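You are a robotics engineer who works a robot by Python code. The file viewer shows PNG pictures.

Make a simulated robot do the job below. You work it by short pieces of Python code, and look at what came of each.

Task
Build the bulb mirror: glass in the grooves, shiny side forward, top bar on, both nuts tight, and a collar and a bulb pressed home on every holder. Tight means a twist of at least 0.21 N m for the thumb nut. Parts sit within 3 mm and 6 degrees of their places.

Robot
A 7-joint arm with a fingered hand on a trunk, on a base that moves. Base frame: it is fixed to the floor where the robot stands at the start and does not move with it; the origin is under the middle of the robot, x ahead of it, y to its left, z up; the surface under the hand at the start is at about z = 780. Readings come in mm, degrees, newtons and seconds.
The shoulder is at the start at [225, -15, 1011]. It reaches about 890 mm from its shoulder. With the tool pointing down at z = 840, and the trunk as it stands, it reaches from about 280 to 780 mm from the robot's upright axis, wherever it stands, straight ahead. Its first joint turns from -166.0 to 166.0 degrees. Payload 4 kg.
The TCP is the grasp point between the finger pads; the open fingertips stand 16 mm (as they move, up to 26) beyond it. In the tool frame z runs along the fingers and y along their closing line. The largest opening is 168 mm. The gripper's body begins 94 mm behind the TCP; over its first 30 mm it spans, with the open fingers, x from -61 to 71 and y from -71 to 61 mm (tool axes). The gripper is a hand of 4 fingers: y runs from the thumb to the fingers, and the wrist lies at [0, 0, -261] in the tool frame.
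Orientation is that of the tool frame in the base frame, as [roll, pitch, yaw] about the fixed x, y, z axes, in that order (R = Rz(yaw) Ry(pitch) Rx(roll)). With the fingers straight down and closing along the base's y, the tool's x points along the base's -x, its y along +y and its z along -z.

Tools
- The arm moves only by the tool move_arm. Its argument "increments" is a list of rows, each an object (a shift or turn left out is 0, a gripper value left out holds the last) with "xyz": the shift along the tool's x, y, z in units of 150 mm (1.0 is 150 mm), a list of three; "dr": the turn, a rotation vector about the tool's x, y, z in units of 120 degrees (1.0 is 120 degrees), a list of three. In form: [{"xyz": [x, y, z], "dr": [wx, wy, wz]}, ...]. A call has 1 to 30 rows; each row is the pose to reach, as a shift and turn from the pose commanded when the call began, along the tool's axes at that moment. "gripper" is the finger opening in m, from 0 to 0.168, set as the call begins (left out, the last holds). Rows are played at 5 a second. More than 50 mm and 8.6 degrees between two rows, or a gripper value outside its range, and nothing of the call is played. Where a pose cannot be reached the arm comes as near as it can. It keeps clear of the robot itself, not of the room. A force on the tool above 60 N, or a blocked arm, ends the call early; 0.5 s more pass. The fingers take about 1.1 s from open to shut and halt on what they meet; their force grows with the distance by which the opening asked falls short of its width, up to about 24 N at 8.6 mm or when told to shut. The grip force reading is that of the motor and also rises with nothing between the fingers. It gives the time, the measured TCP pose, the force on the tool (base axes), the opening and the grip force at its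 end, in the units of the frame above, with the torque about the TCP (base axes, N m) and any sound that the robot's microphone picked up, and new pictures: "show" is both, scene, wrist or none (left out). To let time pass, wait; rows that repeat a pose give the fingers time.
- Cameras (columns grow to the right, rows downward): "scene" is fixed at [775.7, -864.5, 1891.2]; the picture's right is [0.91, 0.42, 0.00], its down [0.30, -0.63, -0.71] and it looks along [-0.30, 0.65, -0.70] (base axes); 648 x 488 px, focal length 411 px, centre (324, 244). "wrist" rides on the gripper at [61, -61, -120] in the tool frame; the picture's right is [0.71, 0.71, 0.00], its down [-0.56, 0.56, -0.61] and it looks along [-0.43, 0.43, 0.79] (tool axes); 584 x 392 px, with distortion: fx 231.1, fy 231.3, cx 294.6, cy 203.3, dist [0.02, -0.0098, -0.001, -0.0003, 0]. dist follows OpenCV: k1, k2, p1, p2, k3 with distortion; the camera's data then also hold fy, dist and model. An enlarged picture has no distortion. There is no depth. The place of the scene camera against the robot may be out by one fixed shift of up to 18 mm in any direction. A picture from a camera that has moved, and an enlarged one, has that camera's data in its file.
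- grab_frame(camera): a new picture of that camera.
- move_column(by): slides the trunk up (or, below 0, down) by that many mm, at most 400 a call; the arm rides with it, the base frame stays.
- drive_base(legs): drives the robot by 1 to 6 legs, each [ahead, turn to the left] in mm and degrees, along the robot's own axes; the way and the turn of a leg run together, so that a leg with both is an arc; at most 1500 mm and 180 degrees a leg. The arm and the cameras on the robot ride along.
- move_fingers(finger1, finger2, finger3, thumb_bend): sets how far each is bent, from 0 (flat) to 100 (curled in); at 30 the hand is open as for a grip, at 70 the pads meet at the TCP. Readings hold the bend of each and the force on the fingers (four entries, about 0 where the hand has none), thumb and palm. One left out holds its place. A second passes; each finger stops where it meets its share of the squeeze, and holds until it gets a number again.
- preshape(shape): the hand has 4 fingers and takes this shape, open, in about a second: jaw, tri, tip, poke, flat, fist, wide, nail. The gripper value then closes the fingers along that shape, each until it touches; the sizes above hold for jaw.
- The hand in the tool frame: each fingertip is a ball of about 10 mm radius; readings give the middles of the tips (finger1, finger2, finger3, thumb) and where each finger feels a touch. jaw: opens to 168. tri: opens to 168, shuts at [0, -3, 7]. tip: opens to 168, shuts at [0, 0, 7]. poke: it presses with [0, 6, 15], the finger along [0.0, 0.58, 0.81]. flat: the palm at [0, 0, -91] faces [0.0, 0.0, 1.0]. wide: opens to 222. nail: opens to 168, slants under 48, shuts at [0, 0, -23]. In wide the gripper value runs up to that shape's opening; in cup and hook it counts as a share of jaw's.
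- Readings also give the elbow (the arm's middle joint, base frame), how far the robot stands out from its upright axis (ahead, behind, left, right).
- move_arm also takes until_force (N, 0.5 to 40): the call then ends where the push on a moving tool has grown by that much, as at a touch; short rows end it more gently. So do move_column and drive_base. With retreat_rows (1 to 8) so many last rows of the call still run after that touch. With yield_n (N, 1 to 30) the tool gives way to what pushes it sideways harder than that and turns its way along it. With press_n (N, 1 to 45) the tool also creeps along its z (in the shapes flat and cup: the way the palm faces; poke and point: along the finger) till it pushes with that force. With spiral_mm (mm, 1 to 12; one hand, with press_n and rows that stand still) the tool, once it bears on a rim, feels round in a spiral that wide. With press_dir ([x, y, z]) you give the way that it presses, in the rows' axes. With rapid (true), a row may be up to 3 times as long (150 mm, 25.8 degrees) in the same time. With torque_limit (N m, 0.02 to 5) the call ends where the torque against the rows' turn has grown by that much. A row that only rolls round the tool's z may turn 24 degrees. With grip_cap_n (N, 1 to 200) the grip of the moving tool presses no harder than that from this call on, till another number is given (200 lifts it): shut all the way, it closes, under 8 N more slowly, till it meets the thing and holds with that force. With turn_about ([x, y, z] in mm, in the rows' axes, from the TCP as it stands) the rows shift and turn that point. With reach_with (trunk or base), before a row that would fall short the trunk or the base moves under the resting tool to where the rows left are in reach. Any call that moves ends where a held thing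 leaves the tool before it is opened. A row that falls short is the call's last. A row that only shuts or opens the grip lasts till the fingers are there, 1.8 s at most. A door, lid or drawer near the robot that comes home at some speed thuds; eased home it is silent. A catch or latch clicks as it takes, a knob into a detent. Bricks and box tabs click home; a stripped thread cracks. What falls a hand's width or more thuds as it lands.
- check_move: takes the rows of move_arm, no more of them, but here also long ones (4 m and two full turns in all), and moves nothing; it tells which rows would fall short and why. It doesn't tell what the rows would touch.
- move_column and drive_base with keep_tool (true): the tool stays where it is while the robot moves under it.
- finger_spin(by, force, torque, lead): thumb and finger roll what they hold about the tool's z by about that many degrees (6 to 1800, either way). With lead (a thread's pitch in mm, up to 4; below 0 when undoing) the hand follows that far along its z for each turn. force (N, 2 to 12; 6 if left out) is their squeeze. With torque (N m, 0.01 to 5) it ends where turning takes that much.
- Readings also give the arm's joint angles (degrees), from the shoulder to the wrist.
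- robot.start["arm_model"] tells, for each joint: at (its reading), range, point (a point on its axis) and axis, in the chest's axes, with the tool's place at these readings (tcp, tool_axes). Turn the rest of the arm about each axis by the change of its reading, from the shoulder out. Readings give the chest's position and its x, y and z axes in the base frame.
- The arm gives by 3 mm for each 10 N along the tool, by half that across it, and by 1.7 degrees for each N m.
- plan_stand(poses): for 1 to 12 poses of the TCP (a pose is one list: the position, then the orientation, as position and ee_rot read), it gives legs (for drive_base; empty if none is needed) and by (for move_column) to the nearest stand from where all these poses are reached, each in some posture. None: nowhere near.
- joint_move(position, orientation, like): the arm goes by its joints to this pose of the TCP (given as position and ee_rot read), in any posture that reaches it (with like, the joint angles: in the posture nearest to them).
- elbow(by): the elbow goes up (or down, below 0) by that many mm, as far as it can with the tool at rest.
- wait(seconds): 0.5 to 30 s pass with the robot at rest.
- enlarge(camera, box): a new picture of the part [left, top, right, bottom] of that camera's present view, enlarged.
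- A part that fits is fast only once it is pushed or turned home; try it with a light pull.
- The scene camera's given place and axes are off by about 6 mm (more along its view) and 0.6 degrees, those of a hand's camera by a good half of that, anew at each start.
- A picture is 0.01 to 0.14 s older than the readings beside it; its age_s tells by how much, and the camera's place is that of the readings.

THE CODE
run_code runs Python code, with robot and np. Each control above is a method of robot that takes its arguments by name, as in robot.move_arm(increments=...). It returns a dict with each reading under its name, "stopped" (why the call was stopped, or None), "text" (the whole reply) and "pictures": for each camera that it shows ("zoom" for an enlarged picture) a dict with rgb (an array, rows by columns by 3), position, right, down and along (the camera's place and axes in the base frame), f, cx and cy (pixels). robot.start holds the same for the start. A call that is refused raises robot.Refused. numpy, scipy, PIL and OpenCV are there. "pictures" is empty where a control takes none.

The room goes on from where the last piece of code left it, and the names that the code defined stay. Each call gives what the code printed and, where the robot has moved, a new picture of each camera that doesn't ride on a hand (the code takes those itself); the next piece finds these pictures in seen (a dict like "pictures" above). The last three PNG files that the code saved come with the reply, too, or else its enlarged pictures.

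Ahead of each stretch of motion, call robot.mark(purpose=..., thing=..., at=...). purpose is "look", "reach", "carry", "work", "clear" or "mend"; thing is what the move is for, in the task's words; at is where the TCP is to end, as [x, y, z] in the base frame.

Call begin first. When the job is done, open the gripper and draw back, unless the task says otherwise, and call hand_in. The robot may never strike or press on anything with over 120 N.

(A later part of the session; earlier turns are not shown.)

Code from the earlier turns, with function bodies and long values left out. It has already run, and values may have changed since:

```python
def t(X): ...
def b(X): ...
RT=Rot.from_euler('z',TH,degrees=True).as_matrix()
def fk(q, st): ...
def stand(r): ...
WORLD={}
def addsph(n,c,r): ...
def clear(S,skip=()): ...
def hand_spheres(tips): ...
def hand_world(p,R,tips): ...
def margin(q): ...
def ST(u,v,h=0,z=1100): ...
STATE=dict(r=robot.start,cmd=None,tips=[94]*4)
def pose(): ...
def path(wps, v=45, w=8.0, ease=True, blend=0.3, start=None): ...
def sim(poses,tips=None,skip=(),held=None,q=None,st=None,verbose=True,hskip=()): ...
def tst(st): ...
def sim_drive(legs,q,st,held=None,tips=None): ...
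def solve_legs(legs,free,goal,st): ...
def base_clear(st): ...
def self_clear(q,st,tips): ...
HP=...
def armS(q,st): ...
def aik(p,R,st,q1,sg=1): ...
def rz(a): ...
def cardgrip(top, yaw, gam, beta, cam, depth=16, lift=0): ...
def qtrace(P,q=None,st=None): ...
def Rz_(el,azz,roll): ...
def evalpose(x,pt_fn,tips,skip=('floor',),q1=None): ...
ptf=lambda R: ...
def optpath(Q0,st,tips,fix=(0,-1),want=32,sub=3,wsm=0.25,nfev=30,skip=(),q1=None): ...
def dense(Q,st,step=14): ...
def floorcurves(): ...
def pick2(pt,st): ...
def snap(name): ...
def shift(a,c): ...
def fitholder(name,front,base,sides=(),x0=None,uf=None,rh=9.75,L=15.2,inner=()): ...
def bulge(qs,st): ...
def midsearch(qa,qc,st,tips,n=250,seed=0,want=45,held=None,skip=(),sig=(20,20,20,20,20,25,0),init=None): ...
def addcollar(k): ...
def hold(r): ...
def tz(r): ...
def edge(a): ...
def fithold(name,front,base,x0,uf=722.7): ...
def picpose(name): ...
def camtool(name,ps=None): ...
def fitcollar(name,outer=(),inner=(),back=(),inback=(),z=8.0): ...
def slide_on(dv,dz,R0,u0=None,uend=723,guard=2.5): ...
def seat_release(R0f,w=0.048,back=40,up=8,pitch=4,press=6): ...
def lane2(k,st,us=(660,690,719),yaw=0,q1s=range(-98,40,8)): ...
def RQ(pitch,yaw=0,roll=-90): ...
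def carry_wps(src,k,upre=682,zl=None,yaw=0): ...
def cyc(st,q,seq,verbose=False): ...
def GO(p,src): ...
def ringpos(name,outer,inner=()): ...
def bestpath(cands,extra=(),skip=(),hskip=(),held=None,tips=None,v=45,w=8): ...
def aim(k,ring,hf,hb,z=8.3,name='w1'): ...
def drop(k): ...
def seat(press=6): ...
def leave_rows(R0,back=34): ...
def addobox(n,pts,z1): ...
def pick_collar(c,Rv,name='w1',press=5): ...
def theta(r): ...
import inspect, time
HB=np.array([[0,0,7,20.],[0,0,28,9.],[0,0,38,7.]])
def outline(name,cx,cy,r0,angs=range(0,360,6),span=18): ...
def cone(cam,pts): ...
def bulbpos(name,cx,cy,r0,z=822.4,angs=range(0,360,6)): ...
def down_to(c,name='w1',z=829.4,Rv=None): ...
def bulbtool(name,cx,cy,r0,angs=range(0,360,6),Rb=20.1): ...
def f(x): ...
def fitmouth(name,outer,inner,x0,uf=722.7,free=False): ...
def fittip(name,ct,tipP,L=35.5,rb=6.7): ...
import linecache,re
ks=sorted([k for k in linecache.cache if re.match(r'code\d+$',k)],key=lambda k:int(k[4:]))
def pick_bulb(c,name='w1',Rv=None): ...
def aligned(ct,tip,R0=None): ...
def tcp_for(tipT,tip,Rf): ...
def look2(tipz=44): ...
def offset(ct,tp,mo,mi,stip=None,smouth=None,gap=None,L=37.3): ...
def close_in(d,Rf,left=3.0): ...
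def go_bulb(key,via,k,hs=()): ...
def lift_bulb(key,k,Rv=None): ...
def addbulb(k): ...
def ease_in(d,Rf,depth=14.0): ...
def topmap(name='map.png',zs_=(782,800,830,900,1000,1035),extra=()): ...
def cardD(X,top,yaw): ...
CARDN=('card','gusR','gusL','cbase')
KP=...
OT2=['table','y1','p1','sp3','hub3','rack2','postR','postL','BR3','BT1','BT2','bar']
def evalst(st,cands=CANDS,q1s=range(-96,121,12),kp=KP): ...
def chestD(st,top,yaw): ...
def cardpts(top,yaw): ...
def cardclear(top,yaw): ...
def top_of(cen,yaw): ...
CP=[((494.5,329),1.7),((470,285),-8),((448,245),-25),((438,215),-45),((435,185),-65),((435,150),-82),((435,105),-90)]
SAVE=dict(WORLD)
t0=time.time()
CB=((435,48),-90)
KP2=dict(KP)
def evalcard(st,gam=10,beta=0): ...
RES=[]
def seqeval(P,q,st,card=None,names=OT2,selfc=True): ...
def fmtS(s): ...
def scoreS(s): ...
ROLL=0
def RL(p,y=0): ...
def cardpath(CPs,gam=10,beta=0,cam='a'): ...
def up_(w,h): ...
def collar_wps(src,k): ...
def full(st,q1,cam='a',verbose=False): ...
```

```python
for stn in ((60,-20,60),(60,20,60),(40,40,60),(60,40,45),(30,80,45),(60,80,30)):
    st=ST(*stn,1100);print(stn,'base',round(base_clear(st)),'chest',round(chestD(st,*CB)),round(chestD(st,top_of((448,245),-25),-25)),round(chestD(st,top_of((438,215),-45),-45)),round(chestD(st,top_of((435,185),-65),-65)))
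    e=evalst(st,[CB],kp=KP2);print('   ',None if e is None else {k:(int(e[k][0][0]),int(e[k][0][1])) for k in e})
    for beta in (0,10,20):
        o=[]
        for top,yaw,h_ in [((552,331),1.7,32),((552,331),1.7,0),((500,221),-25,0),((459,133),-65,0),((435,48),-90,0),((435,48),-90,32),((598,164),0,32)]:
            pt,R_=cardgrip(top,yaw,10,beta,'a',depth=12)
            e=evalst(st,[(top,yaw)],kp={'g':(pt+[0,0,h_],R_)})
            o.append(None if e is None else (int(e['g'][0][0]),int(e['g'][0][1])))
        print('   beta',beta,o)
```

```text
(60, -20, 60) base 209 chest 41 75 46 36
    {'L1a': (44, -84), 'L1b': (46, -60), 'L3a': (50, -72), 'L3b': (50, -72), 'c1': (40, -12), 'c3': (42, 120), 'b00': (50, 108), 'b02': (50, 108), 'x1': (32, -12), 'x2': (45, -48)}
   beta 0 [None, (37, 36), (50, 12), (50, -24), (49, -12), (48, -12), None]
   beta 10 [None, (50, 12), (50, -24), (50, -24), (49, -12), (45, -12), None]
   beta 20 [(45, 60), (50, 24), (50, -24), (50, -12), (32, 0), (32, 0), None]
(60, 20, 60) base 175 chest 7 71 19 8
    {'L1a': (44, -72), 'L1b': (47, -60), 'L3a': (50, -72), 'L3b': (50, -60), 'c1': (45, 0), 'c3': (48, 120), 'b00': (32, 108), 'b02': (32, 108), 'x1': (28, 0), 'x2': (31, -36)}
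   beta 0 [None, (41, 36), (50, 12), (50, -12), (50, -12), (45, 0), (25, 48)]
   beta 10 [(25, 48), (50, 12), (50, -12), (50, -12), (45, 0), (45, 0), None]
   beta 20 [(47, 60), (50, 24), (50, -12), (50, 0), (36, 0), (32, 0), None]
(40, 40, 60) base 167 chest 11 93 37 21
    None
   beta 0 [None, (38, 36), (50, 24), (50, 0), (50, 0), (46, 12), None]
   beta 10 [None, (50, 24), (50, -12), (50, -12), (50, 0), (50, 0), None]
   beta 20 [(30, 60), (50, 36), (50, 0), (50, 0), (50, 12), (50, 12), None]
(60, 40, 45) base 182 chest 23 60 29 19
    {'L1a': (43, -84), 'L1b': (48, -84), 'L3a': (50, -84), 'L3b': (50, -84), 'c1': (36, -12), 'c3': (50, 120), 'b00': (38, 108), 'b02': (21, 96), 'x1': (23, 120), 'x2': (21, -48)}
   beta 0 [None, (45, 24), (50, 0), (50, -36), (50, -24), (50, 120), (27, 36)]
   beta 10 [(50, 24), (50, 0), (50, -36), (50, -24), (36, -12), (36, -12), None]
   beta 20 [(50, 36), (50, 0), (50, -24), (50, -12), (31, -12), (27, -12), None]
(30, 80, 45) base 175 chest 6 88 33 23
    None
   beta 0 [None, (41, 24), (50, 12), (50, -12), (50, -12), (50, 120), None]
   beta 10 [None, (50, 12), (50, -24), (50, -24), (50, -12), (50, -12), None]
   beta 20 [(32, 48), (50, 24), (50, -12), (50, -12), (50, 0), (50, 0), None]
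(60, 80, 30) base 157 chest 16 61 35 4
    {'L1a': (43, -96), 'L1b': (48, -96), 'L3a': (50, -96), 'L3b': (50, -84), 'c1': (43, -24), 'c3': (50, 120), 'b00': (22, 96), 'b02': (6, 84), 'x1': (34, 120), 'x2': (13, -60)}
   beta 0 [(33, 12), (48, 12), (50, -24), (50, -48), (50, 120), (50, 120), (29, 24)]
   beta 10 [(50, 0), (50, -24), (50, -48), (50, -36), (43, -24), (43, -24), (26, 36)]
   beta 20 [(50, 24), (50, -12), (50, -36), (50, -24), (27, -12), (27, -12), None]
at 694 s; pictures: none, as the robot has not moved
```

```python
def full(st,q1,beta=15,cam='a',verbose=False):
    G=cardpath(CP,beta=beta,cam=cam);w0=up_(G[0],30);q=aik(b(w0[0]),w0[1],st,q1,1)
    if q is None: return None
    out=[];cur=(b(w0[0]),w0[1])
    def do(nm,W_,card,v=45,w=8):
        nonlocal q,cur
        P=path(W_,start=cur,v=v,w=w,ease=False);s=seqeval(P,q,st,card);q=s['q'];cur=P[-1];out.append((nm,s))
        if verbose: print('   ',nm,len(P),fmtS(s))
    do('card',G+[up_(G[-1],35)],None)
    for src,k in (((383.4,-69),'L1'),):
        do('toc',[((420,-65,1060),RL(90)),((*src,798),RL(90))],CB)
        do('carry'+k,collar_wps(src,k),CB)
    return out
for stn in ((60,-20,60),(65,10,50),(60,40,45)):
    for q1 in (24,48,72):
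        print(stn,q1);full(ST(*stn,1100),q1,beta=18,verbose=True)
```

```text
(60, -20, 60) 24
    card 14 e0.000 m16(J4) j6 20 j1 -2 oth 114 card 999@0 self 100 step 12 q [4, 112, -16, 124, -46, 61, -57]
    toc 29 e0.000 m13(J4) j6 18 j1 3 oth 165 card 6@28 self 85 step 9 q [14, 97, 27, 133, 0, 20, 84]
    carryL1 22 e0.000 m0(J4) j6 4 j1 -20 oth 38 card -5@6 self 123 step 16 q [7, 40, 82, 100, -82, -103, 53]
(60, -20, 60) 48
    card 14 e0.000 m0(J4) j6 27 j1 50 oth 114 card 999@0 self -21 step 24 q [92, -62, -42, 141, 2, 61, -15]
    toc 29 e0.000 m0(J4) j6 12 j1 73 oth 165 card 0@9 self -34 step 23 q [123, -75, 21, 147, 0, 12, 147]
    carryL1 22 e0.143 m0(J2) j6 64 j1 102 oth 44 card -42@20 self -1 step 22 q [103, -109, 106, 22, 71, -14, 171]
(60, -20, 60) 72
(65, 10, 50) 24
    card 14 e0.000 m0(J4) j6 22 j1 20 oth 114 card 999@0 self 3 step 17 q [26, 100, -33, 138, -65, 68, -57]
    toc 29 e0.000 m1(J4) j6 17 j1 18 oth 165 card -20@28 self 12 step 11 q [26, 80, 22, 145, 0, 13, 79]
    carryL1 22 e0.000 m0(J4) j6 1 j1 -42 oth 38 card -36@8 self 111 step 18 q [-16, 61, 79, 102, -73, -95, 63]
(65, 10, 50) 48
    card 14 e0.000 m0(J4) j6 28 j1 51 oth 114 card 999@0 self -27 step 17 q [91, -70, -42, 141, 0, 61, -15]
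    toc 29 e0.000 m0(J4) j6 11 j1 73 oth 165 card 0@10 self -39 step 21 q [119, -77, 21, 147, 0, 12, 143]
    carryL1 22 e0.190 m0(J2) j6 62 j1 102 oth 44 card -41@21 self 4 step 25 q [103, -118, 105, 23, 70, -15, 170]
(65, 10, 50) 72
    card 14 e0.000 m0(J2) j6 21 j1 88 oth 114 card 999@0 self 7 step 18 q [163, -131, 3, 104, -6, 53, -20]
    toc 29 e0.000 m0(J1) j6 13 j1 160 oth 165 card 56@28 self -2 step 9 q [164, -118, 35, 117, 0, 28, 139]
    carryL1 22 e0.190 m0(J1) j6 54 j1 102 oth 44 card -41@21 self 8 step 25 q [103, -118, 105, 23, 70, -15, 170]
(60, 40, 45) 24
    card 14 e0.000 m0(J4) j6 21 j1 21 oth 114 card 999@0 self 5 step 16 q [29, 96, -33, 138, -67, 69, -59]
    toc 29 e0.000 m4(J4) j6 17 j1 19 oth 165 card -14@0 self 12 step 10 q [25, 79, 23, 143, 0, 14, 76]
    carryL1 22 e0.000 m0(J4) j6 1 j1 -51 oth 38 card -24@8 self 103 step 17 q [-27, 73, 80, 99, -76, -88, 59]
(60, 40, 45) 48
    card 14 e0.000 m0(J4) j6 28 j1 51 oth 114 card 999@0 self -17 step 15 q [91, -61, -41, 140, -9, 60, -19]
    toc 29 e0.000 m0(J4) j6 12 j1 70 oth 165 card -13@10 self -30 step 26 q [114, -70, 21, 147, 0, 12, 136]
    carryL1 22 e0.215 m0(J2) j6 58 j1 106 oth 44 card -46@21 self 14 step 33 q [107, -123, 104, 24, 67, -17, 170]
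(60, 40, 45) 72
    card 14 e0.000 m0(J1) j6 21 j1 88 oth 114 card 999@0 self 9 step 20 q [163, -129, 4, 103, -10, 53, -23]
    toc 29 e0.000 m0(J1) j6 13 j1 163 oth 165 card 56@28 self 0 step 9 q [164, -118, 37, 113, 0, 30, 134]
    carryL1 22 e0.215 m0(J1) j6 53 j1 106 oth 44 card -46@21 self 13 step 33 q [107, -123, 104, 24, 67, -17, 170]
at 694 s; pictures: none, as the robot has not moved
```

```python
HN=['BR3','BR2','BR1','BT1','BT2','postR','bar','glass','hub3','sp3','y1','rack2','table','b00','b01','b02']
def handeval(P,card,held=None,tips=[35]*4,names=HN):
    H0=hand_spheres(tips)
    if held is not None: H0=np.vstack([H0,held])
    S=np.vstack([np.c_[H0[:,:3]@R_.T+p_,H0[:,3]] for p_,R_ in P]);X=t(S[:,:3]);n=len(H0)
    o=[]
    for k in names:
        if k not in WORLD: continue
        d=WORLD[k](X)-S[:,3];o.append((round(d.min()),k,int(d.argmin()//n)))
    d=cardD(X,*card)-S[:,3];o.append((round(d.min()),'card',int(d.argmin()//n)))
    return sorted(o)
def lane_in(k,u=672):
    hv,hz=HP[k];w=[((605,205,max(1060,hz+50)),RL(14,10))]
    if hz<1000: w=[((610,215,hz+125),RL(14,10)),((635,hv-14,hz+30),RL(3,2))]
    return w+[((u-14,hv,hz),RL(0)),((u,hv,hz),RL(0))]
def cross(px,yx): return [((600,-25,1105),RL(px+10,yx)),((600,85,1122),RL(px-8,yx))]
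def from_pick(src,z,px):
    su,sv=src
    if su<600: return [((su,sv,z),RL(90)),((su+5,sv-4,860),RL(90)),((su*0.45+330,-110,990),RL(45+px*0.6,5))]
    return [((su,sv,z),RL(90)),((su,sv,880),RL(90)),((640,-110,1010),RL(45+px*0.6,5))]
for px in (25,40,55):
    for src,z,k in (((383.4,-69),798,'L1'),((724.9,-104),829,'L3')):
        W_=from_pick(src,z,px)+cross(px,15)+lane_in(k);P=path(W_[2:],start=(b(np.array(W_[1][0],float)),W_[1][1]),ease=False)
        print(px,k,len(P),handeval(P,CB,HB)[:3])
t0=time.time();RES=[]
for u in (-40,10,60):
  for v in (-260,-200,-140):
    for h in (20,40,60):
        st=ST(u,v,h,1100);bst=None
        for q1 in (-84,-60,-36):
            q=aik(b(np.array([719,304.3,878.])),RL(0),st,q1,1)
            if q is None: continue
            for px in (30,50):
                sc=[];
                for src,z in (((383.4,-69),798),((724.9,-104),829)):
                    W_=(from_pick(src,z,px)+cross(px,15)+lane_in('L1'))[::-1]
                    P=path(W_,start=(b(np.array([719,304.3,878.])),RL(0)),ease=False,v=60,w=12);s=seqeval(P,q,st,CB);sc.append(s)
                    if scoreS(s)<0: break
                v_=min(scoreS(s) for s in sc)
                if bst is None or v_>bst[0]: bst=(v_,q1,px,[fmtS(s) for s in sc])
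        if bst: RES.append((bst[0],(u,v,h))+bst[1:])
RES.sort(key=lambda o:-o[0]);print(time.time()-t0)
for o in RES[:10]:print(round(o[0]),o[1:4]);[print('     ',x) for x in o[4]]
```

```text
25 L1 19 [(4, 'card', 11), (37, 'glass', 18), (38, 'table', 18)]
25 L3 16 [(24, 'card', 10), (28, 'b00', 0), (32, 'BT2', 13)]
40 L1 19 [(11, 'card', 11), (37, 'glass', 18), (38, 'table', 18)]
40 L3 15 [(32, 'BT2', 12), (33, 'b00', 0), (33, 'card', 9)]
55 L1 19 [(19, 'card', 11), (37, 'glass', 18), (38, 'table', 18)]
55 L3 17 [(31, 'BT2', 14), (32, 'b00', 0), (35, 'card', 7)]
13.01596474647522
8 ((-40, -140, 40), -36, 30)
      e0.000 m3(J7) j6 47 j1 -67 oth 44 card 47@4 self 161 step 22 q [-44, 105, 40, 106, 0, 34, 115]
      e0.000 m3(J7) j6 8 j1 -67 oth 44 card 40@12 self 221 step 36 q [37, 4, 82, 17, 0, 81, 134]
2 ((10, -200, 20), -36, 30)
      e0.000 m0(J7) j6 50 j1 -100 oth 44 card 26@0 self 124 step 24 q [-85, 112, 37, 113, 0, 30, 127]
      e0.000 m0(J7) j6 16 j1 -100 oth 44 card 26@0 self 126 step 23 q [-23, 47, 70, 41, 0, 69, 131]
1 ((-40, -140, 20), -36, 30)
      e0.000 m0(J7) j6 48 j1 -84 oth 44 card 48@4 self 176 step 23 q [-58, 96, 35, 116, 0, 29, 116]
      e0.000 m0(J7) j6 12 j1 -83 oth 44 card 38@12 self 177 step 27 q [4, 19, 76, 28, 0, 75, 132]
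0 ((10, -200, 40), -36, 30)
      e0.000 m0(J7) j6 51 j1 -76 oth 44 card 42@0 self 127 step 23 q [-58, 110, 37, 114, 0, 30, 123]
      e0.000 m0(J7) j6 16 j1 -76 oth 43 card 39@13 self 181 step 23 q [2, 43, 70, 40, 0, 70, 130]
-5 ((10, -140, 20), -60, 50)
      e0.000 m0(J7) j6 36 j1 -105 oth 44 card 57@15 self 135 step 21 q [-87, 123, 39, 108, 0, 33, 118]
-9 ((60, -140, 40), -60, 50)
      e0.000 m0(J2) j6 33 j1 -107 oth 44 card 57@15 self 64 step 21 q [-76, 135, 38, 111, 0, 31, 117]
-26 ((60, -140, 60), -36, 50)
      e0.000 m0(J2) j6 32 j1 -79 oth 44 card 57@15 self 86 step 21 q [-55, 135, 40, 106, 0, 34, 115]
      e0.000 m0(J7) j6 10 j1 -79 oth 43 card -25@14 self 187 step 21 q [10, 66, 75, 30, 0, 74, 120]
-44 ((60, -200, 20), -60, 50)
      e0.000 m0(J7) j6 37 j1 -121 oth 44 card 21@0 self 98 step 23 q [-108, 131, 38, 110, 0, 31, 132]
-69 ((60, -140, 20), -84, 50)
      e0.000 m0(J2) j6 34 j1 -131 oth 44 card 57@15 self 88 step 20 q [-99, 134, 37, 113, 0, 30, 120]
-200 ((10, -140, 40), -36, 30)
      e0.724 m0(J4) j6 39 j1 -52 oth 40 card 17@15 self 82 step 63 q [97, -108, 27, 133, 3, 19, -172]
at 694 s; pictures: none, as the robot has not moved
```

```python
ROLL=-90
def lane_in(k,u=672):
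    hv,hz=HP[k];w=[((612,235,1075),RL(14,8))]
    if hz<1000: w=[((612,250,max(1035,hz+100)),RL(14,8)),((635,hv-4,hz+35),RL(3,1))]
    return w+[((u-14,hv,hz),RL(0)),((u,hv,hz),RL(0))]
def cross(px,yx): return [((600,-30,1105),RL(px+10,yx)),((600,110,1122),RL(px-8,yx))]
for px in (25,40,55):
    for src,z,k in (((383.4,-69),798,'L1'),((724.9,-104),829,'L3')):
        W_=from_pick(src,z,px)+cross(px,15)+lane_in(k);P=path(W_[2:],start=(b(np.array(W_[1][0],float)),W_[1][1]),ease=False)
        print(px,k,len(P),handeval(P,CB,HB)[:3])
t0=time.time();RES=[]
for u in (-40,-5,30,65):
  for v in (-280,-230,-180,-130):
    for h in (20,35,50,65):
        st=ST(u,v,h,1100);bst=None
        for q1 in (-84,-66,-48,-30):
            q=aik(b(np.array([719,304.3,878.])),RL(0),st,q1,1)
            if q is None: continue
            for px in (30,50):
                sc=[];
                for src,z in (((724.9,-104),829),((383.4,-69),798)):
                    W_=(from_pick(src,z,px)+cross(px,15)+lane_in('L1'))[::-1]
                    P=path(W_,start=(b(np.array([719,304.3,878.])),RL(0)),ease=False,v=60,w=12);s=seqeval(P,q,st,CB);sc.append(s)
                    if scoreS(s)<0: break
                v_=min(scoreS(s) for s in sc)
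                if bst is None or v_>bst[0]: bst=(v_,q1,px,[fmtS(s) for s in sc])
        if bst: RES.append((bst[0],(u,v,h))+bst[1:])
RES.sort(key=lambda o:-o[0]);print(time.time()-t0)
for o in RES[:12]:print(round(o[0]),o[1:4]);[print('     ',x) for x in o[4]]
```

```text
25 L1 19 [(27, 'card', 10), (37, 'glass', 18), (38, 'table', 18)]
25 L3 16 [(28, 'b00', 0), (29, 'card', 10), (34, 'BT2', 12)]
40 L1 19 [(36, 'card', 18), (37, 'glass', 18), (38, 'table', 18)]
40 L3 15 [(33, 'b00', 0), (35, 'BT2', 13), (37, 'glass', 14)]
55 L1 20 [(35, 'card', 9), (37, 'glass', 19), (38, 'table', 19)]
55 L3 17 [(32, 'b00', 0), (35, 'BT2', 14), (35, 'card', 7)]
11.868983745574951
18 ((-5, -180, 50), -30, 50)
      e0.000 m18(J3) j6 7 j1 -80 oth 45 card 35@13 self 213 step 24 q [19, 37, 79, 24, 0, 78, -141]
      e0.000 m7(J2) j6 31 j1 -80 oth 45 card 43@0 self 134 step 20 q [-67, 128, 47, 92, 0, 41, -146]
16 ((65, -230, 50), -30, 30)
      e0.000 m16(J5) j6 28 j1 -58 oth 42 card 15@0 self 179 step 22 q [7, 46, 57, 66, 0, 58, -139]
      e0.000 m7(J4) j6 59 j1 -58 oth 42 card 16@0 self 85 step 22 q [-29, 90, 24, 140, 0, 16, -146]
16 ((-40, -130, 20), -48, 50)
      e0.000 m23(J5) j6 14 j1 -66 oth 42 card 31@9 self 196 step 25 q [10, 12, 73, 34, 0, 72, -137]
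      e0.000 m6(J4) j6 42 j1 -66 oth 42 card 30@11 self 150 step 23 q [-21, 56, 24, 141, 0, 15, -151]
15 ((30, -180, 35), -48, 50)
      e0.000 m20(J5) j6 23 j1 -72 oth 42 card 15@11 self 176 step 20 q [-2, 43, 61, 57, 0, 62, -141]
      e0.000 m12(J4) j6 42 j1 -72 oth 42 card 28@9 self 108 step 21 q [-40, 93, 27, 135, 0, 19, -153]
13 ((30, -180, 50), -30, 50)
      e0.000 m20(J5) j6 24 j1 -50 oth 41 card 13@10 self 212 step 21 q [21, 35, 61, 58, 0, 61, -141]
      e0.000 m5(J4) j6 42 j1 -50 oth 42 card 15@10 self 100 step 22 q [-11, 80, 24, 141, 0, 15, -154]
13 ((-5, -130, 20), -66, 50)
      e0.000 m24(J7) j6 16 j1 -92 oth 43 card 13@13 self 163 step 20 q [-12, 41, 70, 41, 0, 69, -144]
      e0.000 m13(J7) j6 38 j1 -92 oth 43 card 57@15 self 145 step 21 q [-66, 107, 35, 118, 0, 28, -156]
12 ((65, -230, 35), -48, 30)
      e0.000 m15(J2) j6 21 j1 -90 oth 43 card 11@0 self 128 step 19 q [-23, 63, 64, 52, 0, 64, -140]
      e0.000 m9(J2) j6 54 j1 -90 oth 43 card 12@0 self 108 step 20 q [-76, 116, 33, 121, 0, 26, -140]
11 ((-5, -130, 50), -30, 30)
      e0.000 m16(J7) j6 19 j1 -49 oth 42 card 10@12 self 226 step 24 q [33, 24, 69, 43, 0, 68, -142]
      e0.000 m7(J7) j6 47 j1 -49 oth 42 card 25@10 self 140 step 20 q [-6, 81, 28, 133, 0, 20, -160]
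9 ((-5, -130, 35), -48, 30)
      e0.000 m17(J7) j6 19 j1 -69 oth 42 card 9@12 self 189 step 21 q [11, 32, 68, 45, 0, 68, -143]
      e0.000 m9(J7) j6 49 j1 -68 oth 43 card 46@10 self 126 step 20 q [-34, 94, 30, 127, 0, 23, -160]
9 ((30, -180, 20), -66, 50)
      e0.000 m22(J3) j6 19 j1 -100 oth 43 card 21@13 self 133 step 18 q [-27, 55, 66, 48, 0, 66, -142]
      e0.000 m19(J7) j6 39 j1 -100 oth 43 card 44@0 self 130 step 19 q [-80, 113, 33, 120, 0, 26, -148]
7 ((-40, -130, 35), -30, 50)
      e0.000 m19(J4) j6 12 j1 -46 oth 41 card 32@8 self 220 step 30 q [31, 6, 77, 27, 0, 76, -137]
      e0.000 m2(J4) j6 43 j1 -46 oth 42 card 30@14 self 137 step 23 q [6, 42, 22, 144, 0, 14, -148]
2 ((-5, -180, 20), -48, 50)
      e0.000 m18(J5) j6 23 j1 -69 oth 42 card 34@0 self 169 step 24 q [-2, 23, 62, 55, 0, 63, -136]
      e0.000 m0(J4) j6 43 j1 -69 oth 42 card 35@0 self 129 step 25 q [-29, 58, 22, 146, 0, 12, -144]
at 694 s; pictures: none, as the robot has not moved
```

```python
def mk(x):
    d=dict(zip(XN,x))
    X1=((d['x1u'],d['x1v'],d['x1z']),RL(d['x1p'],d['x1y']));X2=((d['x2u'],d['x2v'],d['x2z']),RL(d['x2p'],d['x2y']))
    LA=((d['lu'],d['lv'],d['lz']),RL(d['lp'],d['ly']))
    CM=((d['cu'],d['cv'],d['cz']),RL(d['cp'],d['cy']));BM=((d['bu'],d['bv'],d['bz']),RL(d['bp'],d['by']))
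    return d,X1,X2,LA,CM,BM
def lane_tail(k,u=672):
    hv,hz=HP[k]
    return ([((632,hv-3,hz+35),RL(3,1))] if hz<1000 else [])+[((u-16,hv,hz),RL(0)),((u,hv,hz),RL(0))]
def route(x,src,k,u=672):
    d,X1,X2,LA,CM,BM=mk(x);su,sv=src
    head=[((su+4,sv-3,865),RL(90)),CM] if su<600 else [((su-2,sv,885),RL(90)),BM]
    if k=='L3': LA=((LA[0][0],LA[0][1],max(LA[0][2],1062)),LA[1])
    return head+[X1,X2,LA]+lane_tail(k,u)
XN=['u','v','h','q1','x1u','x1v','x1z','x1p','x1y','x2u','x2v','x2z','x2p','x2y','lu','lv','lz','lp','ly','cu','cv','cz','cp','cy','bu','bv','bz','bp','by','Bv']
X0=np.array([15,-190,35,-52, 600,-30,1105,55,15, 600,110,1122,38,15, 612,250,1040,14,8, 510,-110,990,72,5, 640,-110,1010,72,5,48.])
SG=np.array([15,20,6,7, 12,12,8,6,7, 12,12,8,6,7, 8,10,10,4,4, 20,15,15,6,8, 15,15,15,6,8,4.])
def evalx(x,verbose=False,cut=-1e9):
    d=dict(zip(XN,x));st=ST(d['u'],d['v'],d['h'],1098);card=((435,float(np.clip(d['Bv'],35,65))),-90)
    q=aik(b(np.array([719,304.3,878.])),RL(0),st,d['q1'],1)
    if q is None: return -500
    sc=[min(chestD(st,*card),50)];n=0
    P0=path(route(x,(383.4,-69),'L1')[::-1][:-2],start=(b(np.array([719,304.3,878.])),RL(0)),ease=False,v=60,w=12)
    s0=seqeval(P0,q,st,card);h0=handeval(P0,card,HB,names=['BR3','BT1','BT2','bar']);sc+=[scoreS(s0),h0[0][0]*1.2];n+=2*len(P0)
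    if verbose: print('trunk',fmtS(s0),h0[:2])
    if min(sc)<cut: return min(sc)-20
    for src,z in (((724.9,-104),829),((383.4,-69),798),((724.4,-224),829),((462.6,-167.5),798)):
        W_=route(x,src,'L1')[:2][::-1]+[((*src,z),RL(90))]
        P=path(W_,start=P0[-1],ease=False,v=60,w=12);s=seqeval(P,s0['q'],st,card);h_=handeval(P[:-1],card,HB,names=['BR3','BR2','BR1','BT1','postR']);sc+=[scoreS(s),h_[0][0]*1.2];n+=len(P)/2
        if verbose: print(src,fmtS(s),h_[:2])
        if min(sc)<cut: return min(sc)-20
    sc=np.minimum(sc,45);return sc.min()+0.1*sc.mean()-0.35*n
t0=time.time();rng=np.random.default_rng(1);xb=X0.copy();fb=evalx(xb,True);print(fb,time.time()-t0);it=0
while time.time()-t0<150:
    x=xb+SG*rng.normal(size=len(xb))*(rng.random(len(xb))<0.3)*rng.choice([0.5,1,1.5]);f_=evalx(x,cut=fb+8);it+=1
    if f_>fb: xb,fb=x,f_
print(it,fb,dict(zip(XN,np.round(xb).astype(int).tolist())));evalx(xb,True)
```

```text
-500 0.002436399459838867
2291 28.308180720928988 {'u': 9, 'v': -198, 'h': 32, 'q1': -45, 'x1u': 626, 'x1v': -21, 'x1z': 1118, 'x1p': 68, 'x1y': -6, 'x2u': 605, 'x2v': 47, 'x2z': 1129, 'x2p': 50, 'x2y': 10, 'lu': 617, 'lv': 252, 'lz': 1063, 'lp': 8, 'ly': 3, 'cu': 602, 'cv': -89, 'cz': 971, 'cp': 44, 'cy': -14, 'bu': 582, 'bv': -142, 'bz': 1005, 'bp': 50, 'by': -30, 'Bv': 51}
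trunk e0.000 m20(J3) j6 20 j1 -89 oth 44 card 36@0 self 183 step 20 q [-48, 80, 28, 60, 7, 70, -136] [(34, 'card', 0), (36, 'BT2', 4)]
(724.9, -104) e0.000 m28(J2) j6 14 j1 -69 oth 73 card 40@6 self 218 step 22 q [-8, 46, 71, 38, 0, 71, -140] [(61, 'card', 0), (73, 'postR', 6)]
(383.4, -69) e0.000 m16(J2) j6 42 j1 -78 oth 165 card 59@7 self 141 step 22 q [-77, 118, 40, 107, 0, 34, -144] [(41, 'card', 0), (69, 'BR3', 0)]
(724.4, -224) e0.000 m21(J7) j6 13 j1 -68 oth 179 card 38@5 self 217 step 24 q [1, 47, 72, 36, 0, 72, -150] [(61, 'card', 0), (92, 'BR3', 0)]
(462.6, -167.5) e0.000 m14(J7) j6 39 j1 -76 oth 138 card 97@2 self 194 step 22 q [-59, 114, 49, 89, 0, 43, -157] [(41, 'card', 0), (69, 'BR3', 0)]
at 694 s; pictures: none, as the robot has not moved
```

```python
XW=xb.copy()
CPO=[((494.5,329),1.7),((470,285),-8),((448,245),-25),((438,215),-45),((435,185),-65),((435,150),-82),((435,108),-90)]
CPH=[((435,108),-90),((435,150),-82),((435,185),-65),((442,205),-45),((470,200),-22),((505,180),-6),((540,165),0)]
def evalcardmove(st,q1,gam,beta,CPs,verbose=False):
    G=cardpath(CPs,gam,beta);w0=up_(G[0],32);q=aik(b(w0[0]),w0[1],st,q1,1)
    if q is None: return -500
    P=[(b(w0[0]),w0[1])]+[(b(g[0]),g[1]) for g in G+[up_(G[-1],32)]];cards=[CPs[0]]+CPs+[CPs[-1]]
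    Q,e=qtrace(P,q,st);Q=Q[1:]
    m=min(min(margin(x).min(),x[3]-10,abs(90-abs(x[5]))+5,x[0]+104) for x in Q);cl=[];ch=[];sf=[];ot=[]
    for x,(cen,yaw) in zip(Q,cards):
        S=armS(x,st);X=t(S[:,:3]);tp_=top_of(cen,yaw);cl.append((cardD(X,tp_,yaw)-S[:,3]).min());ch.append(chestD(st,tp_,yaw));sf.append(self_clear(x,st,[30]*4))
    hc=min(clear(hand_world(p_,R_,[30]*4),CARDN)[0][0] for p_,R_ in (P[-2:]+P[:1]))
    if verbose: print('e',round(e,4),'m',round(m),'arm-card',round(min(cl)),'chest',round(min(ch)),'self',min(sf),'hand',hc,'\n',np.round(Q).astype(int))
    return min(2.5*m,min(cl),min(ch),min(sf),hc*1.5,50)-200*(e>0.002)
for CPs,nm in ((CPO,'out'),(CPH,'home')):
    t0=time.time();RES=[]
    for u in (60,90,120,150):
      for v in (-170,-130,-90,-50):
        for h in (20,35,50):
            st=ST(u,v,h,1098);bst=(-999,)
            if chestD(st,*CB)<15: continue
            for beta in (0,10,20):
                for q1 in (-24,0,24):
                    s_=evalcardmove(st,q1,10,beta,CPs)
                    if s_-0.2*beta>bst[0]: bst=(round(s_-0.2*beta),beta,q1)
            RES.append((bst,(u,v,h)))
    RES.sort(key=lambda o:-o[0][0]);print(nm,time.time()-t0,RES[:14])
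```

```text
out 14.363033533096313 [((37, 20, 24), (60, -50, 20)), ((28, 20, -24), (120, -170, 35)), ((27, 10, 24), (120, -90, 35)), ((24, 10, 24), (90, -50, 35)), ((12, 20, -24), (60, -90, 20)), ((9, 20, 0), (90, -130, 50)), ((8, 20, 0), (90, -90, 50)), ((6, 20, 24), (120, -90, 20)), ((5, 20, 24), (90, -90, 20)), ((2, 10, 0), (120, -90, 50)), ((1, 20, 24), (90, -130, 35)), ((0, 20, 0), (90, -50, 50)), ((0, 20, 24), (150, -170, 35)), ((-1, 20, 24), (90, -170, 50))]
home 40.91841959953308 [((23, 0, 24), (150, -170, 20)), ((18, 10, 24), (120, -170, 20)), ((15, 20, 24), (60, -170, 20)), ((13, 0, 24), (120, -130, 20)), ((11, 20, 24), (90, -170, 20)), ((10, 0, 24), (90, -90, 20)), ((10, 0, -24), (90, -50, 50)), ((8, 10, 24), (90, -130, 20)), ((4, 0, 24), (150, -170, 35)), ((1, 0, 24), (120, -90, 20)), ((0, 10, 24), (120, -170, 35)), ((-1, 20, 24), (60, -130, 20)), ((-1, 20, 24), (60, -90, 20)), ((-2, 10, 24), (60, -50, 20))]
at 694 s; pictures: none, as the robot has not moved
```

```python
def optim(f,x0,sg,T,seed=0,p=0.5):
    rng=np.random.default_rng(seed);xb=np.array(x0,float);fb=f(xb);t0=time.time();it=0
    while time.time()-t0<T:
        x=xb+np.array(sg)*rng.normal(size=len(xb))*(rng.random(len(xb))<p)*rng.choice([0.4,1,2]);f_=f(x);it+=1
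        if f_>fb: xb,fb=x,f_
    return xb,fb,it
def fo(x,CPs=CPO): return evalcardmove(ST(x[0],x[1],x[2],1098),x[3],np.clip(x[4],4,14),np.clip(x[5],-10,22),CPs)-0.15*abs(np.clip(x[5],-10,22))-0.3*abs(np.clip(x[4],4,14)-10)-0.02*np.hypot(x[0]-9,x[1]+198)
for x0 in ((120,-170,35,-24,10,20),(60,-50,20,24,10,20),(90,-90,45,0,10,20)):
    x,f_,it=optim(fo,x0,(12,15,5,8,2,3),15);print('out',np.round(x),round(f_),it);evalcardmove(ST(x[0],x[1],x[2],1098),x[3],np.clip(x[4],4,14),np.clip(x[5],-10,22),CPO,True)
for x0 in ((150,-170,20,24,10,0),(120,-130,32,-40,8,0),(90,-50,50,-24,10,0)):
    x,f_,it=optim(lambda x:fo(x,CPH),x0,(12,15,5,8,2,3),15);print('home',np.round(x),round(f_),it);evalcardmove(ST(x[0],x[1],x[2],1098),x[3],np.clip(x[4],4,14),np.clip(x[5],-10,22),CPH,True)
```

```text
out [ 111. -168.   35.  -25.    7.   18.] 38 184
e 0.0001 m 18 arm-card 56 chest 88 self 49 hand 85.3 
 [[-25  34  29  69 -66  68 -45]
 [-36  47  32  72 -56  66 -58]
 [-50  69  22  87 -47  62 -66]
 [-60  85  11 101 -37  57 -66]
 [-66  95   2 112 -29  52 -58]
 [-71 100  -6 121 -20  48 -47]
 [-73 104 -12 126 -12  47 -37]
 [-73 111 -15 129 -12  47 -37]
 [-72 111 -18 125 -14  54 -35]]
out [ 60. -50.  21.  24.  10.  20.] 36 180
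e 0.0002 m 17 arm-card 82 chest 42 self 116 hand 83.2 
 [[  24  -36   31   67  -66   66  -38]
 [  33  -49   33   70  -54   63  -47]
 [  51  -69   25   83  -41   57  -49]
 [  64  -84   14   98  -27   50  -44]
 [  71  -95    3  111  -13   45  -32]
 [  74 -106   -5  120    1   43  -17]
 [  76 -114  -11  126   13   44   -3]
 [  81 -117  -15  130   16   45    1]
 [  80 -118  -17  125   19   52   -2]]
out [  43. -150.   22.   11.    4.   36.] 44 214
e 0.0002 m 23 arm-card 129 chest 103 self 184 hand 86.5 
 [[  11  -29   37   57  -55   66  -42]
 [  20  -41   39   60  -44   62  -50]
 [  37  -64   29   76  -28   55  -52]
 [  48  -80   18   92  -12   48  -44]
 [  52  -92    9  104    3   45  -30]
 [  53 -101    3  111   18   45  -14]
 [  53 -108    0  116   29   48    0]
 [  56 -112   -4  121   33   50    6]
 [  55 -112   -7  116   39   55    0]]
home [ 117. -201.   33.   42.    3.    9.] 45 161
e 0.0002 m 20 arm-card 136 chest 92 self 135 hand 33.5 
 [[ 42 -92 -16 121  24  68  16]
 [ 43 -91 -14 126  18  62  20]
 [ 40 -87  -8 120  15  60  13]
 [ 39 -81  -2 114   9  59  -3]
 [ 39 -74   5 106   0  59 -22]
 [ 40 -65  12  97 -12  62 -44]
 [ 41 -58  19  88 -22  66 -58]
 [ 41 -51  23  81 -28  70 -64]
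 [ 36 -44  22  77 -39  75 -56]]
home [ 103. -231.  -10.    2.   -8.    6.] 31 132
e 0.0001 m 14 arm-card 142 chest 116 self 164 hand 32.6 
 [[  2 -91   1 103  16  70  19]
 [  3 -92   3 107  12  64  22]
 [ -1 -87   9 100  11  64  15]
 [ -4 -80  15  93   5  65   0]
 [ -7 -73  21  85  -3  67 -18]
 [ -8 -63  27  75 -15  72 -37]
 [-10 -53  32  67 -28  76 -48]
 [-15 -41  35  62 -38  78 -51]
 [-36 -11  30  65 -55  81 -43]]
home [  80. -148.   39.  -57.   -6.   14.] 44 146
e 0.0001 m 20 arm-card 51 chest 91 self 102 hand 35.2 
 [[-57 101 -13 119 -11  60 -40]
 [-58 101 -11 124  -9  54 -42]
 [-59  95  -8 121  -9  54 -43]
 [-57  91  -3 116 -15  55 -52]
 [-53  86   4 108 -22  58 -64]
 [-45  80  13  97 -33  64 -78]
 [-35  72  21  86 -44  70 -85]
 [-26  64  26  78 -52  73 -84]
 [-15  51  23  78 -64  75 -70]]
at 694 s; pictures: none, as the robot has not moved
```

```python
def cardpath(CPs,gam=10,beta=0,cam='a',off=0,depth=14):
    return [cardgrip(top_of(c_,y_)+rz(y_)[:2,:2]@[0,off],y_,gam,beta,cam,depth=depth) for c_,y_ in CPs]
def evalcardmove(st,q1,gam,beta,CPs,verbose=False,off=0,rev=False):
    G=cardpath(CPs,gam,beta,off=off);W_=[up_(G[0],33)]+G+[up_(G[-1],33)];cards=[CPs[0]]+CPs+[CPs[-1]]
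    if rev: W_=W_[::-1];cards=cards[::-1]
    q=aik(b(W_[0][0]),W_[0][1],st,q1,1)
    if q is None: return -500
    P=[(b(g[0]),g[1]) for g in W_]
    Q,e=qtrace(P,q,st);Q=Q[1:]
    m=min(min(margin(x).min(),x[3]-10,abs(90-abs(x[5]))+5,x[0]+104) for x in Q);cl=[];ch=[];sf=[]
    for x,(cen,yaw) in zip(Q,cards):
        S=armS(x,st);X=t(S[:,:3]);tp_=top_of(cen,yaw);cl.append((cardD(X,tp_,yaw)-S[:,3]).min());ch.append(chestD(st,tp_,yaw))
    sf=[self_clear(x,st,[30]*4) for x in (Q[0],Q[1],Q[-2])]
    if verbose: print('e',round(e,4),'m',round(m),'arm-card',round(min(cl)),'chest',round(min(ch)),'self',min(sf),'\n',np.round(Q).astype(int))
    return min(2.5*m,min(cl),min(ch),min(sf),50)-2000*max(e-0.002,0)
def fall(y,verbose=False,cut=-1e9):
    x=y[:30];st=ST(x[0],x[1],x[2],1100);go,bo,oo,qo,gh,bh,oh,qh=y[30:]
    go,gh=np.clip([go,gh],5,12);bo,bh=np.clip([bo,bh],0,24);oo,oh=np.clip([oo,oh],-60,0)
    a=evalcardmove(st,qo,go,bo,CPO,verbose,oo,rev=True)
    if a<cut: return a-30
    c_=evalcardmove(st,qh,gh,bh,CPH,verbose,oh)
    if c_<cut: return c_-25
    w=evalx(x,verbose,cut)+10
    if verbose: print(a,c_,w)
    return min(a,c_,w)+0.05*(min(a,40)+min(c_,40)+w)-0.03*(bo+bh)+0.1*(go+gh)+0.02*(oo+oh)
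y0=np.r_[XW,5,24,-50,-65,5,15,-50,-60];y0[:4]=[45,-180,34,-50]
SG2=np.r_[SG*0.8,2,3,10,8,2,3,10,8]
rng=np.random.default_rng(2);yb=y0.copy();fb=fall(yb,True);t0=time.time();it=0
while time.time()-t0<200:
    y=yb+SG2*rng.normal(size=len(yb))*(rng.random(len(yb))<0.25)*rng.choice([0.5,1,1.5]);f_=fall(y,cut=fb-8);it+=1
    if f_>fb: yb,fb=y,f_
print(it,fb,dict(zip(XN,np.round(yb).astype(int).tolist())),np.round(yb[30:]));fall(yb,True)
```

```text
e 0.0001 m 10 arm-card 99 chest 121 self 38 
 [[-65  94 -24 132  -4  48 -36]
 [-65  94 -22 137  -3  40 -36]
 [-65  90 -19 135  -5  40 -38]
 [-60  90 -14 131 -17  41 -52]
 [-53  87  -6 124 -29  44 -66]
 [-46  78   6 111 -38  50 -75]
 [-38  64  20  92 -47  56 -75]
 [-27  45  33  73 -57  61 -66]
 [-19  36  31  68 -66  63 -54]]
e 0.0001 m 14 arm-card 85 chest 121 self 69 
 [[-60  92 -19 125  -8  58 -35]
 [-61  92 -17 130  -7  51 -36]
 [-61  87 -13 127  -8  51 -38]
 [-57  84  -9 123 -15  52 -49]
 [-51  81  -1 115 -24  55 -64]
 [-40  73  11 101 -35  62 -79]
 [-29  63  22  87 -47  69 -84]
 [-17  51  29  76 -57  72 -79]
 [ -4  35  26  74 -70  74 -62]]
trunk e0.000 m17(J5) j6 28 j1 -72 oth 41 card 19@9 self 160 step 22 q [-31, 66, 8, 88, 4, 62, -134] [(34, 'card', 0), (36, 'BT2', 4)]
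(724.9, -104) e0.000 m28(J4) j6 27 j1 -39 oth 73 card 10@4 self 221 step 17 q [-3, 44, 57, 65, 0, 58, -142] [(61, 'card', 0), (73, 'postR', 6)]
(383.4, -69) e0.000 m7(J4) j6 51 j1 -42 oth 165 card 28@7 self 98 step 24 q [-39, 92, 24, 140, 0, 16, -154] [(41, 'card', 0), (69, 'BR3', 0)]
(724.4, -224) e0.000 m19(J7) j6 26 j1 -39 oth 179 card 8@4 self 221 step 18 q [6, 45, 58, 62, 0, 59, -153] [(61, 'card', 0), (92, 'BR3', 0)]
(462.6, -167.5) e0.000 m6(J7) j6 51 j1 -41 oth 138 card 8@7 self 160 step 24 q [-24, 88, 32, 123, 0, 25, -165] [(41, 'card', 0), (69, 'BR3', 0)]
24.242493658890112 34.67577586033002 8.509262666347324
672 35.49836884674325 {'u': 30, 'v': -200, 'h': 33, 'q1': -48, 'x1u': 628, 'x1v': -9, 'x1z': 1122, 'x1p': 52, 'x1y': -12, 'x2u': 578, 'x2v': 26, 'x2z': 1135, 'x2p': 28, 'x2y': -2, 'lu': 626, 'lv': 283, 'lz': 1060, 'lp': 13, 'ly': -9, 'cu': 604, 'cv': -123, 'cz': 916, 'cp': 65, 'cy': 5, 'bu': 624, 'bv': -117, 'bz': 994, 'bp': 79, 'by': -24, 'Bv': 58} [  4.  28. -26. -60.  -1.  14. -82. -49.]
e 0.0002 m 14 arm-card 101 chest 141 self 65 
 [[-60  83 -19 128  -1  47 -33]
 [-60  83 -17 133   0  39 -33]
 [-60  78 -13 130  -2  39 -35]
 [-55  77  -9 126 -13  40 -47]
 [-48  73  -2 119 -25  43 -60]
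 [-42  65  10 106 -35  48 -69]
 [-33  51  24  86 -45  55 -69]
 [-20  30  39  62 -58  61 -57]
 [ -6  12  40  53 -70  65 -40]]
e 0.0002 m 13 arm-card 74 chest 141 self 70 
 [[-49  73 -24 129  -5  61 -30]
 [-50  73 -22 134  -4  54 -31]
 [-50  68 -18 131  -5  53 -33]
 [-46  65 -13 127 -13  53 -45]
 [-39  61  -6 120 -21  55 -60]
 [-28  54   7 106 -31  61 -77]
 [-19  46  19  90 -42  68 -84]
 [ -9  37  28  77 -53  72 -78]
 [  7  17  29  69 -71  75 -55]]
trunk e0.000 m22(J5) j6 46 j1 -86 oth 43 card 32@0 self 163 step 18 q [-63, 89, 19, 79, 16, 44, -131] [(28, 'card', 0), (36, 'BT2', 4)]
(724.9, -104) e0.000 m30(J7) j6 17 j1 -57 oth 73 card 32@4 self 228 step 13 q [-13, 52, 67, 46, 0, 67, -141] [(54, 'card', 0), (72, 'BR3', 0)]
(383.4, -69) e0.000 m20(J2) j6 51 j1 -70 oth 165 card 66@8 self 154 step 9 q [-71, 114, 35, 117, 0, 29, -145] [(41, 'card', 0), (64, 'BR3', 0)]
(724.4, -224) e0.000 m19(J7) j6 16 j1 -56 oth 165 card 31@4 self 227 step 13 q [-4, 54, 68, 44, 0, 68, -152] [(54, 'card', 0), (73, 'BR3', 0)]
(462.6, -167.5) e0.000 m13(J7) j6 44 j1 -62 oth 138 card 77@6 self 172 step 7 q [-54, 111, 43, 99, 0, 37, -159] [(42, 'card', 0), (64, 'BR3', 0)]
35.20837519563962 32.337165764642144 32.786812934682644
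at 694 s; pictures: none, as the robot has not moved
```

```python
YB=yb.copy()
ks=sorted([k for k in linecache.cache if re.match(r'code\d+$',k)],key=lambda k:int(k[4:]))
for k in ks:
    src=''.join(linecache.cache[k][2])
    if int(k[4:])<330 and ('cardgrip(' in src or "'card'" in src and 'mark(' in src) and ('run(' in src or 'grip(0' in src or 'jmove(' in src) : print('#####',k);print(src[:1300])
```

```text
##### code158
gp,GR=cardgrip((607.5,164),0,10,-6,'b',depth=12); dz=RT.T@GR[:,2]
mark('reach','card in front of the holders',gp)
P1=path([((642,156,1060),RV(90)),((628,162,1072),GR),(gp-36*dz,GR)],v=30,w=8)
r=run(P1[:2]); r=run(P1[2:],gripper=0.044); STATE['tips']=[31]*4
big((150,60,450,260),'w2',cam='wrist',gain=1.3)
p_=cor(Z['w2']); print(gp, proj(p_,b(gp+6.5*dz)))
at 694 s; pictures: none, as the robot has not moved
```

```python
STATE['tips']=[35]*4
st0=stand(STATE['r']);print(tst(st0));goal=np.array([32,-198,33.])
legs=solve_legs([[0,70],[190,0],[0,-77]],[(0,1),(1,0),(2,1)],goal,st0);print(legs)
GO_=dict(gam=5,beta=24,off=-26);G=cardpath(CPO,**GO_);gp,GR=G[0];dzG=t(GR[:,2]);print(gp,dzG)
for back in (0,10,20,30,40,50): print(back,clear(hand_world(b(gp-back*dzG),GR,[31]*4))[0],end=' ')
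print()
p0=t(pose()[0]);R0=pose()[1];lv=[(b(p0+[du,0,0]),R0) for du in (-1.5,-4,-14)]
for T_,Ry in [((520,-60,1120),7),((560,-100,1120),7),((480,-20,1120),7),((560,-20,1125),7)]:
    RT_=RT@rz(Ry)@RT.T@GR
    P=path([((647,p0[1]-2,p0[2]+2),R0),((630,0,930),RQ(20,5)),((590,-40,1040),RQ(60,15)),(T_,RT_)],start=lv[-1]);s=sim(lv+P,hskip=('BR1',))
    st1=sim_drive(legs,s['q'],st0);p1,R1_=fk(s['q'],st1)[:2]
    P2=path([(gp-60*dzG+[0,-15,10],GR),(gp-42*dzG,GR)],start=(p1,R1_));s2=sim(P2,q=s['q'],st=st1,tips=[31]*4)
    Q,e=qtrace([(b(g[0]),g[1]) for g in G+[up_(G[-1],35)]],s2['q'],st1);print('   card',round(e,4),np.round(Q[[1,-2]]).astype(int).tolist(),round(min(margin(x).min() for x in Q)))
```

```text
[  94.66 -380.15   40.11 1083.1 ]
[[0.0, 68.9], [192.6, 0.0], [0.0, -76.0]]
[ 542.91  301.78 1030.26] [-0.09  0.4  -0.91]
0 (3.2, 'card', 7) 10 (1.9, 'card', 27) 20 (4.2, 'card', 37) 30 (1.9, 'card', 37) 40 (6.1, 'card', 37) 50 (13.4, 'card', 37) 
sim rows 19 err 0.0001 margin 0 arm (18.2, 'card', 20, 0) hand (23.4, 'kR1', 17, 0) held  q [27, -2, 5, 90, -84, 65, -45]
drive end [  31.93 -198.05   33.01 1083.1 ] base 38 arm (128.2, 'y1', 2) hand (80.4, 'card', 37) held (1000000000.0,)
sim rows 8 err 0.1054 margin 0 arm (138.1, 'BT2', 23, 7) hand (7.4, 'card', 37, 7) held  q [5, 0, 40, 48, -77, 66, -30]
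   card 0.0833 [[18, -20, 55, 28, -84, 67, -15], [117, -135, 61, 11, -84, 105, 89]] 0
sim rows 19 err 0.0275 margin 0 arm (18.2, 'card', 20, 0) hand (23.4, 'kR1', 17, 0) held  q [45, -20, 12, 82, -84, 65, -44]
drive end [  31.93 -198.05   33.01 1083.1 ] base 38 arm (121.6, 'p2', 2) hand (70.2, 'card', 37) held (1000000000.0,)
sim rows 8 err 0.1166 margin 0 arm (138.1, 'BT2', 23, 7) hand (7.4, 'card', 37, 7) held  q [5, 0, 40, 48, -77, 66, -30]
   card 0.0833 [[18, -20, 55, 28, -84, 67, -15], [117, -135, 61, 11, -84, 105, 89]] 0
sim rows 19 err 0.0002 margin 0 arm (18.2, 'card', 20, 0) hand (23.4, 'kR1', 17, 0) held  q [6, 22, 0, 96, -84, 66, -48]
drive end [  31.93 -198.05   33.01 1083.1 ] base 38 arm (132.3, 'y1', 2) hand (87.6, 'card', 37) held (1000000000.0,)
sim rows 7 err 0.1081 margin 0 arm (138.1, 'BT2', 23, 6) hand (7.4, 'card', 37, 6) held  q [5, 0, 40, 48, -77, 66, -30]
   card 0.0833 [[18, -20, 55, 28, -84, 67, -15], [117, -135, 61, 11, -84, 105, 89]] 0
sim rows 19 err 0.0496 margin 0 arm (18.2, 'card', 20, 0) hand (23.4, 'kR1', 17, 0) held  q [43, -30, 21, 67, -84, 65, -31]
drive end [  31.93 -198.05   33.01 1083.1 ] base 38 arm (123.6, 'p2', 2) hand (57.0, 'card', 37) held (1000000000.0,)
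sim rows 7 err 0.1041 margin 0 arm (138.1, 'BT2', 23, 6) hand (7.4, 'card', 37, 6) held  q [5, 0, 40, 48, -77, 66, -30]
   card 0.0833 [[18, -20, 55, 28, -84, 67, -15], [117, -135, 61, 11, -84, 105, 89]] 0
at 694 s; pictures: none, as the robot has not moved
```

```python
def evalout(st,q1,gam,beta,off,CPs=CPO,verbose=False):
    G=cardpath(CPs,gam,beta,off=off);d0=t(G[0][1][:,2]);d1=t(G[-1][1][:,2])
    W_=[(G[0][0]-52*d0,G[0][1])]+G+[(G[-1][0]-50*d1,G[-1][1])];cards=[CPs[0]]+CPs+[CPs[-1]]
    q=aik(b(W_[0][0]),W_[0][1],st,q1,1)
    if q is None: return -500
    Q,e=qtrace([(b(g[0]),g[1]) for g in W_],q,st);Q=Q[1:]
    m=min(min(margin(x).min(),x[3]-25,abs(90-abs(x[5]))+5,x[0]+104) for x in Q);cl=[];ch=[]
    for x,(cen,yaw) in zip(Q,cards):
        S=armS(x,st);X=t(S[:,:3]);tp_=top_of(cen,yaw);cl.append((cardD(X,tp_,yaw)-S[:,3]).min());ch.append(chestD(st,tp_,yaw))
    sf=[self_clear(x,st,[36]*4) for x in (Q[0],Q[1],Q[-2],Q[-1])]
    if verbose: print('e',round(e,4),'m',round(m),'arm-card',round(min(cl)),'chest',round(min(ch)),'self',min(sf),'\n',np.round(Q).astype(int))
    return min(2.5*m,min(cl),min(ch),min(sf),50)-2000*max(e-0.002,0)
RES=[]
for fw in (40,70,100,130):
    st=ST(30+fw*np.cos(np.radians(33)),-200+fw*np.sin(np.radians(33)),33,1090)
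    for gam in (6,9):
        for beta in (12,18,24):
            for off in (0,-30):
                v_=[(round(evalout(st,q1,gam,beta,off)),q1) for q1 in (-30,-20,-10,0)]
                RES.append((max(v_),fw,gam,beta,off,v_))
RES.sort(key=lambda o:-o[0][0])
for o in RES[:15]:print(o)
```

```text
((23, -10), 40, 6, 24, 0, [(-500, -30), (-500, -20), (23, -10), (0, 0)])
((22, -20), 70, 6, 24, 0, [(-500, -30), (22, -20), (-9, -10), (-10, 0)])
((21, -30), 100, 6, 24, 0, [(21, -30), (-19, -20), (-25, -10), (-25, 0)])
((15, -30), 130, 6, 12, -30, [(15, -30), (-51, -20), (-51, -10), (-24, 0)])
((13, -10), 40, 6, 24, -30, [(-500, -30), (-500, -20), (13, -10), (0, 0)])
((10, -30), 100, 6, 24, -30, [(10, -30), (-3, -20), (-9, -10), (-9, 0)])
((9, -20), 70, 6, 24, -30, [(-37, -30), (9, -20), (0, -10), (0, 0)])
((1, 0), 40, 9, 24, -30, [(-500, -30), (-500, -20), (-500, -10), (1, 0)])
((0, -10), 70, 9, 24, 0, [(-500, -30), (-500, -20), (0, -10), (-5, 0)])
((0, 0), 70, 9, 24, -30, [(-500, -30), (-500, -20), (0, -10), (0, 0)])
((0, -20), 100, 9, 24, -30, [(-15, -30), (0, -20), (-11, -10), (-11, 0)])
((0, -30), 130, 9, 18, 0, [(0, -30), (-53, -20), (-53, -10), (-53, 0)])
((-6, -10), 70, 6, 18, -30, [(-500, -30), (-500, -20), (-6, -10), (-12, 0)])
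((-6, -10), 130, 6, 24, -30, [(-9, -30), (-12, -20), (-6, -10), (-11, 0)])
((-7, 0), 130, 9, 12, 0, [(-500, -30), (-500, -20), (-500, -10), (-7, 0)])
at 694 s; pictures: none, as the robot has not moved
```

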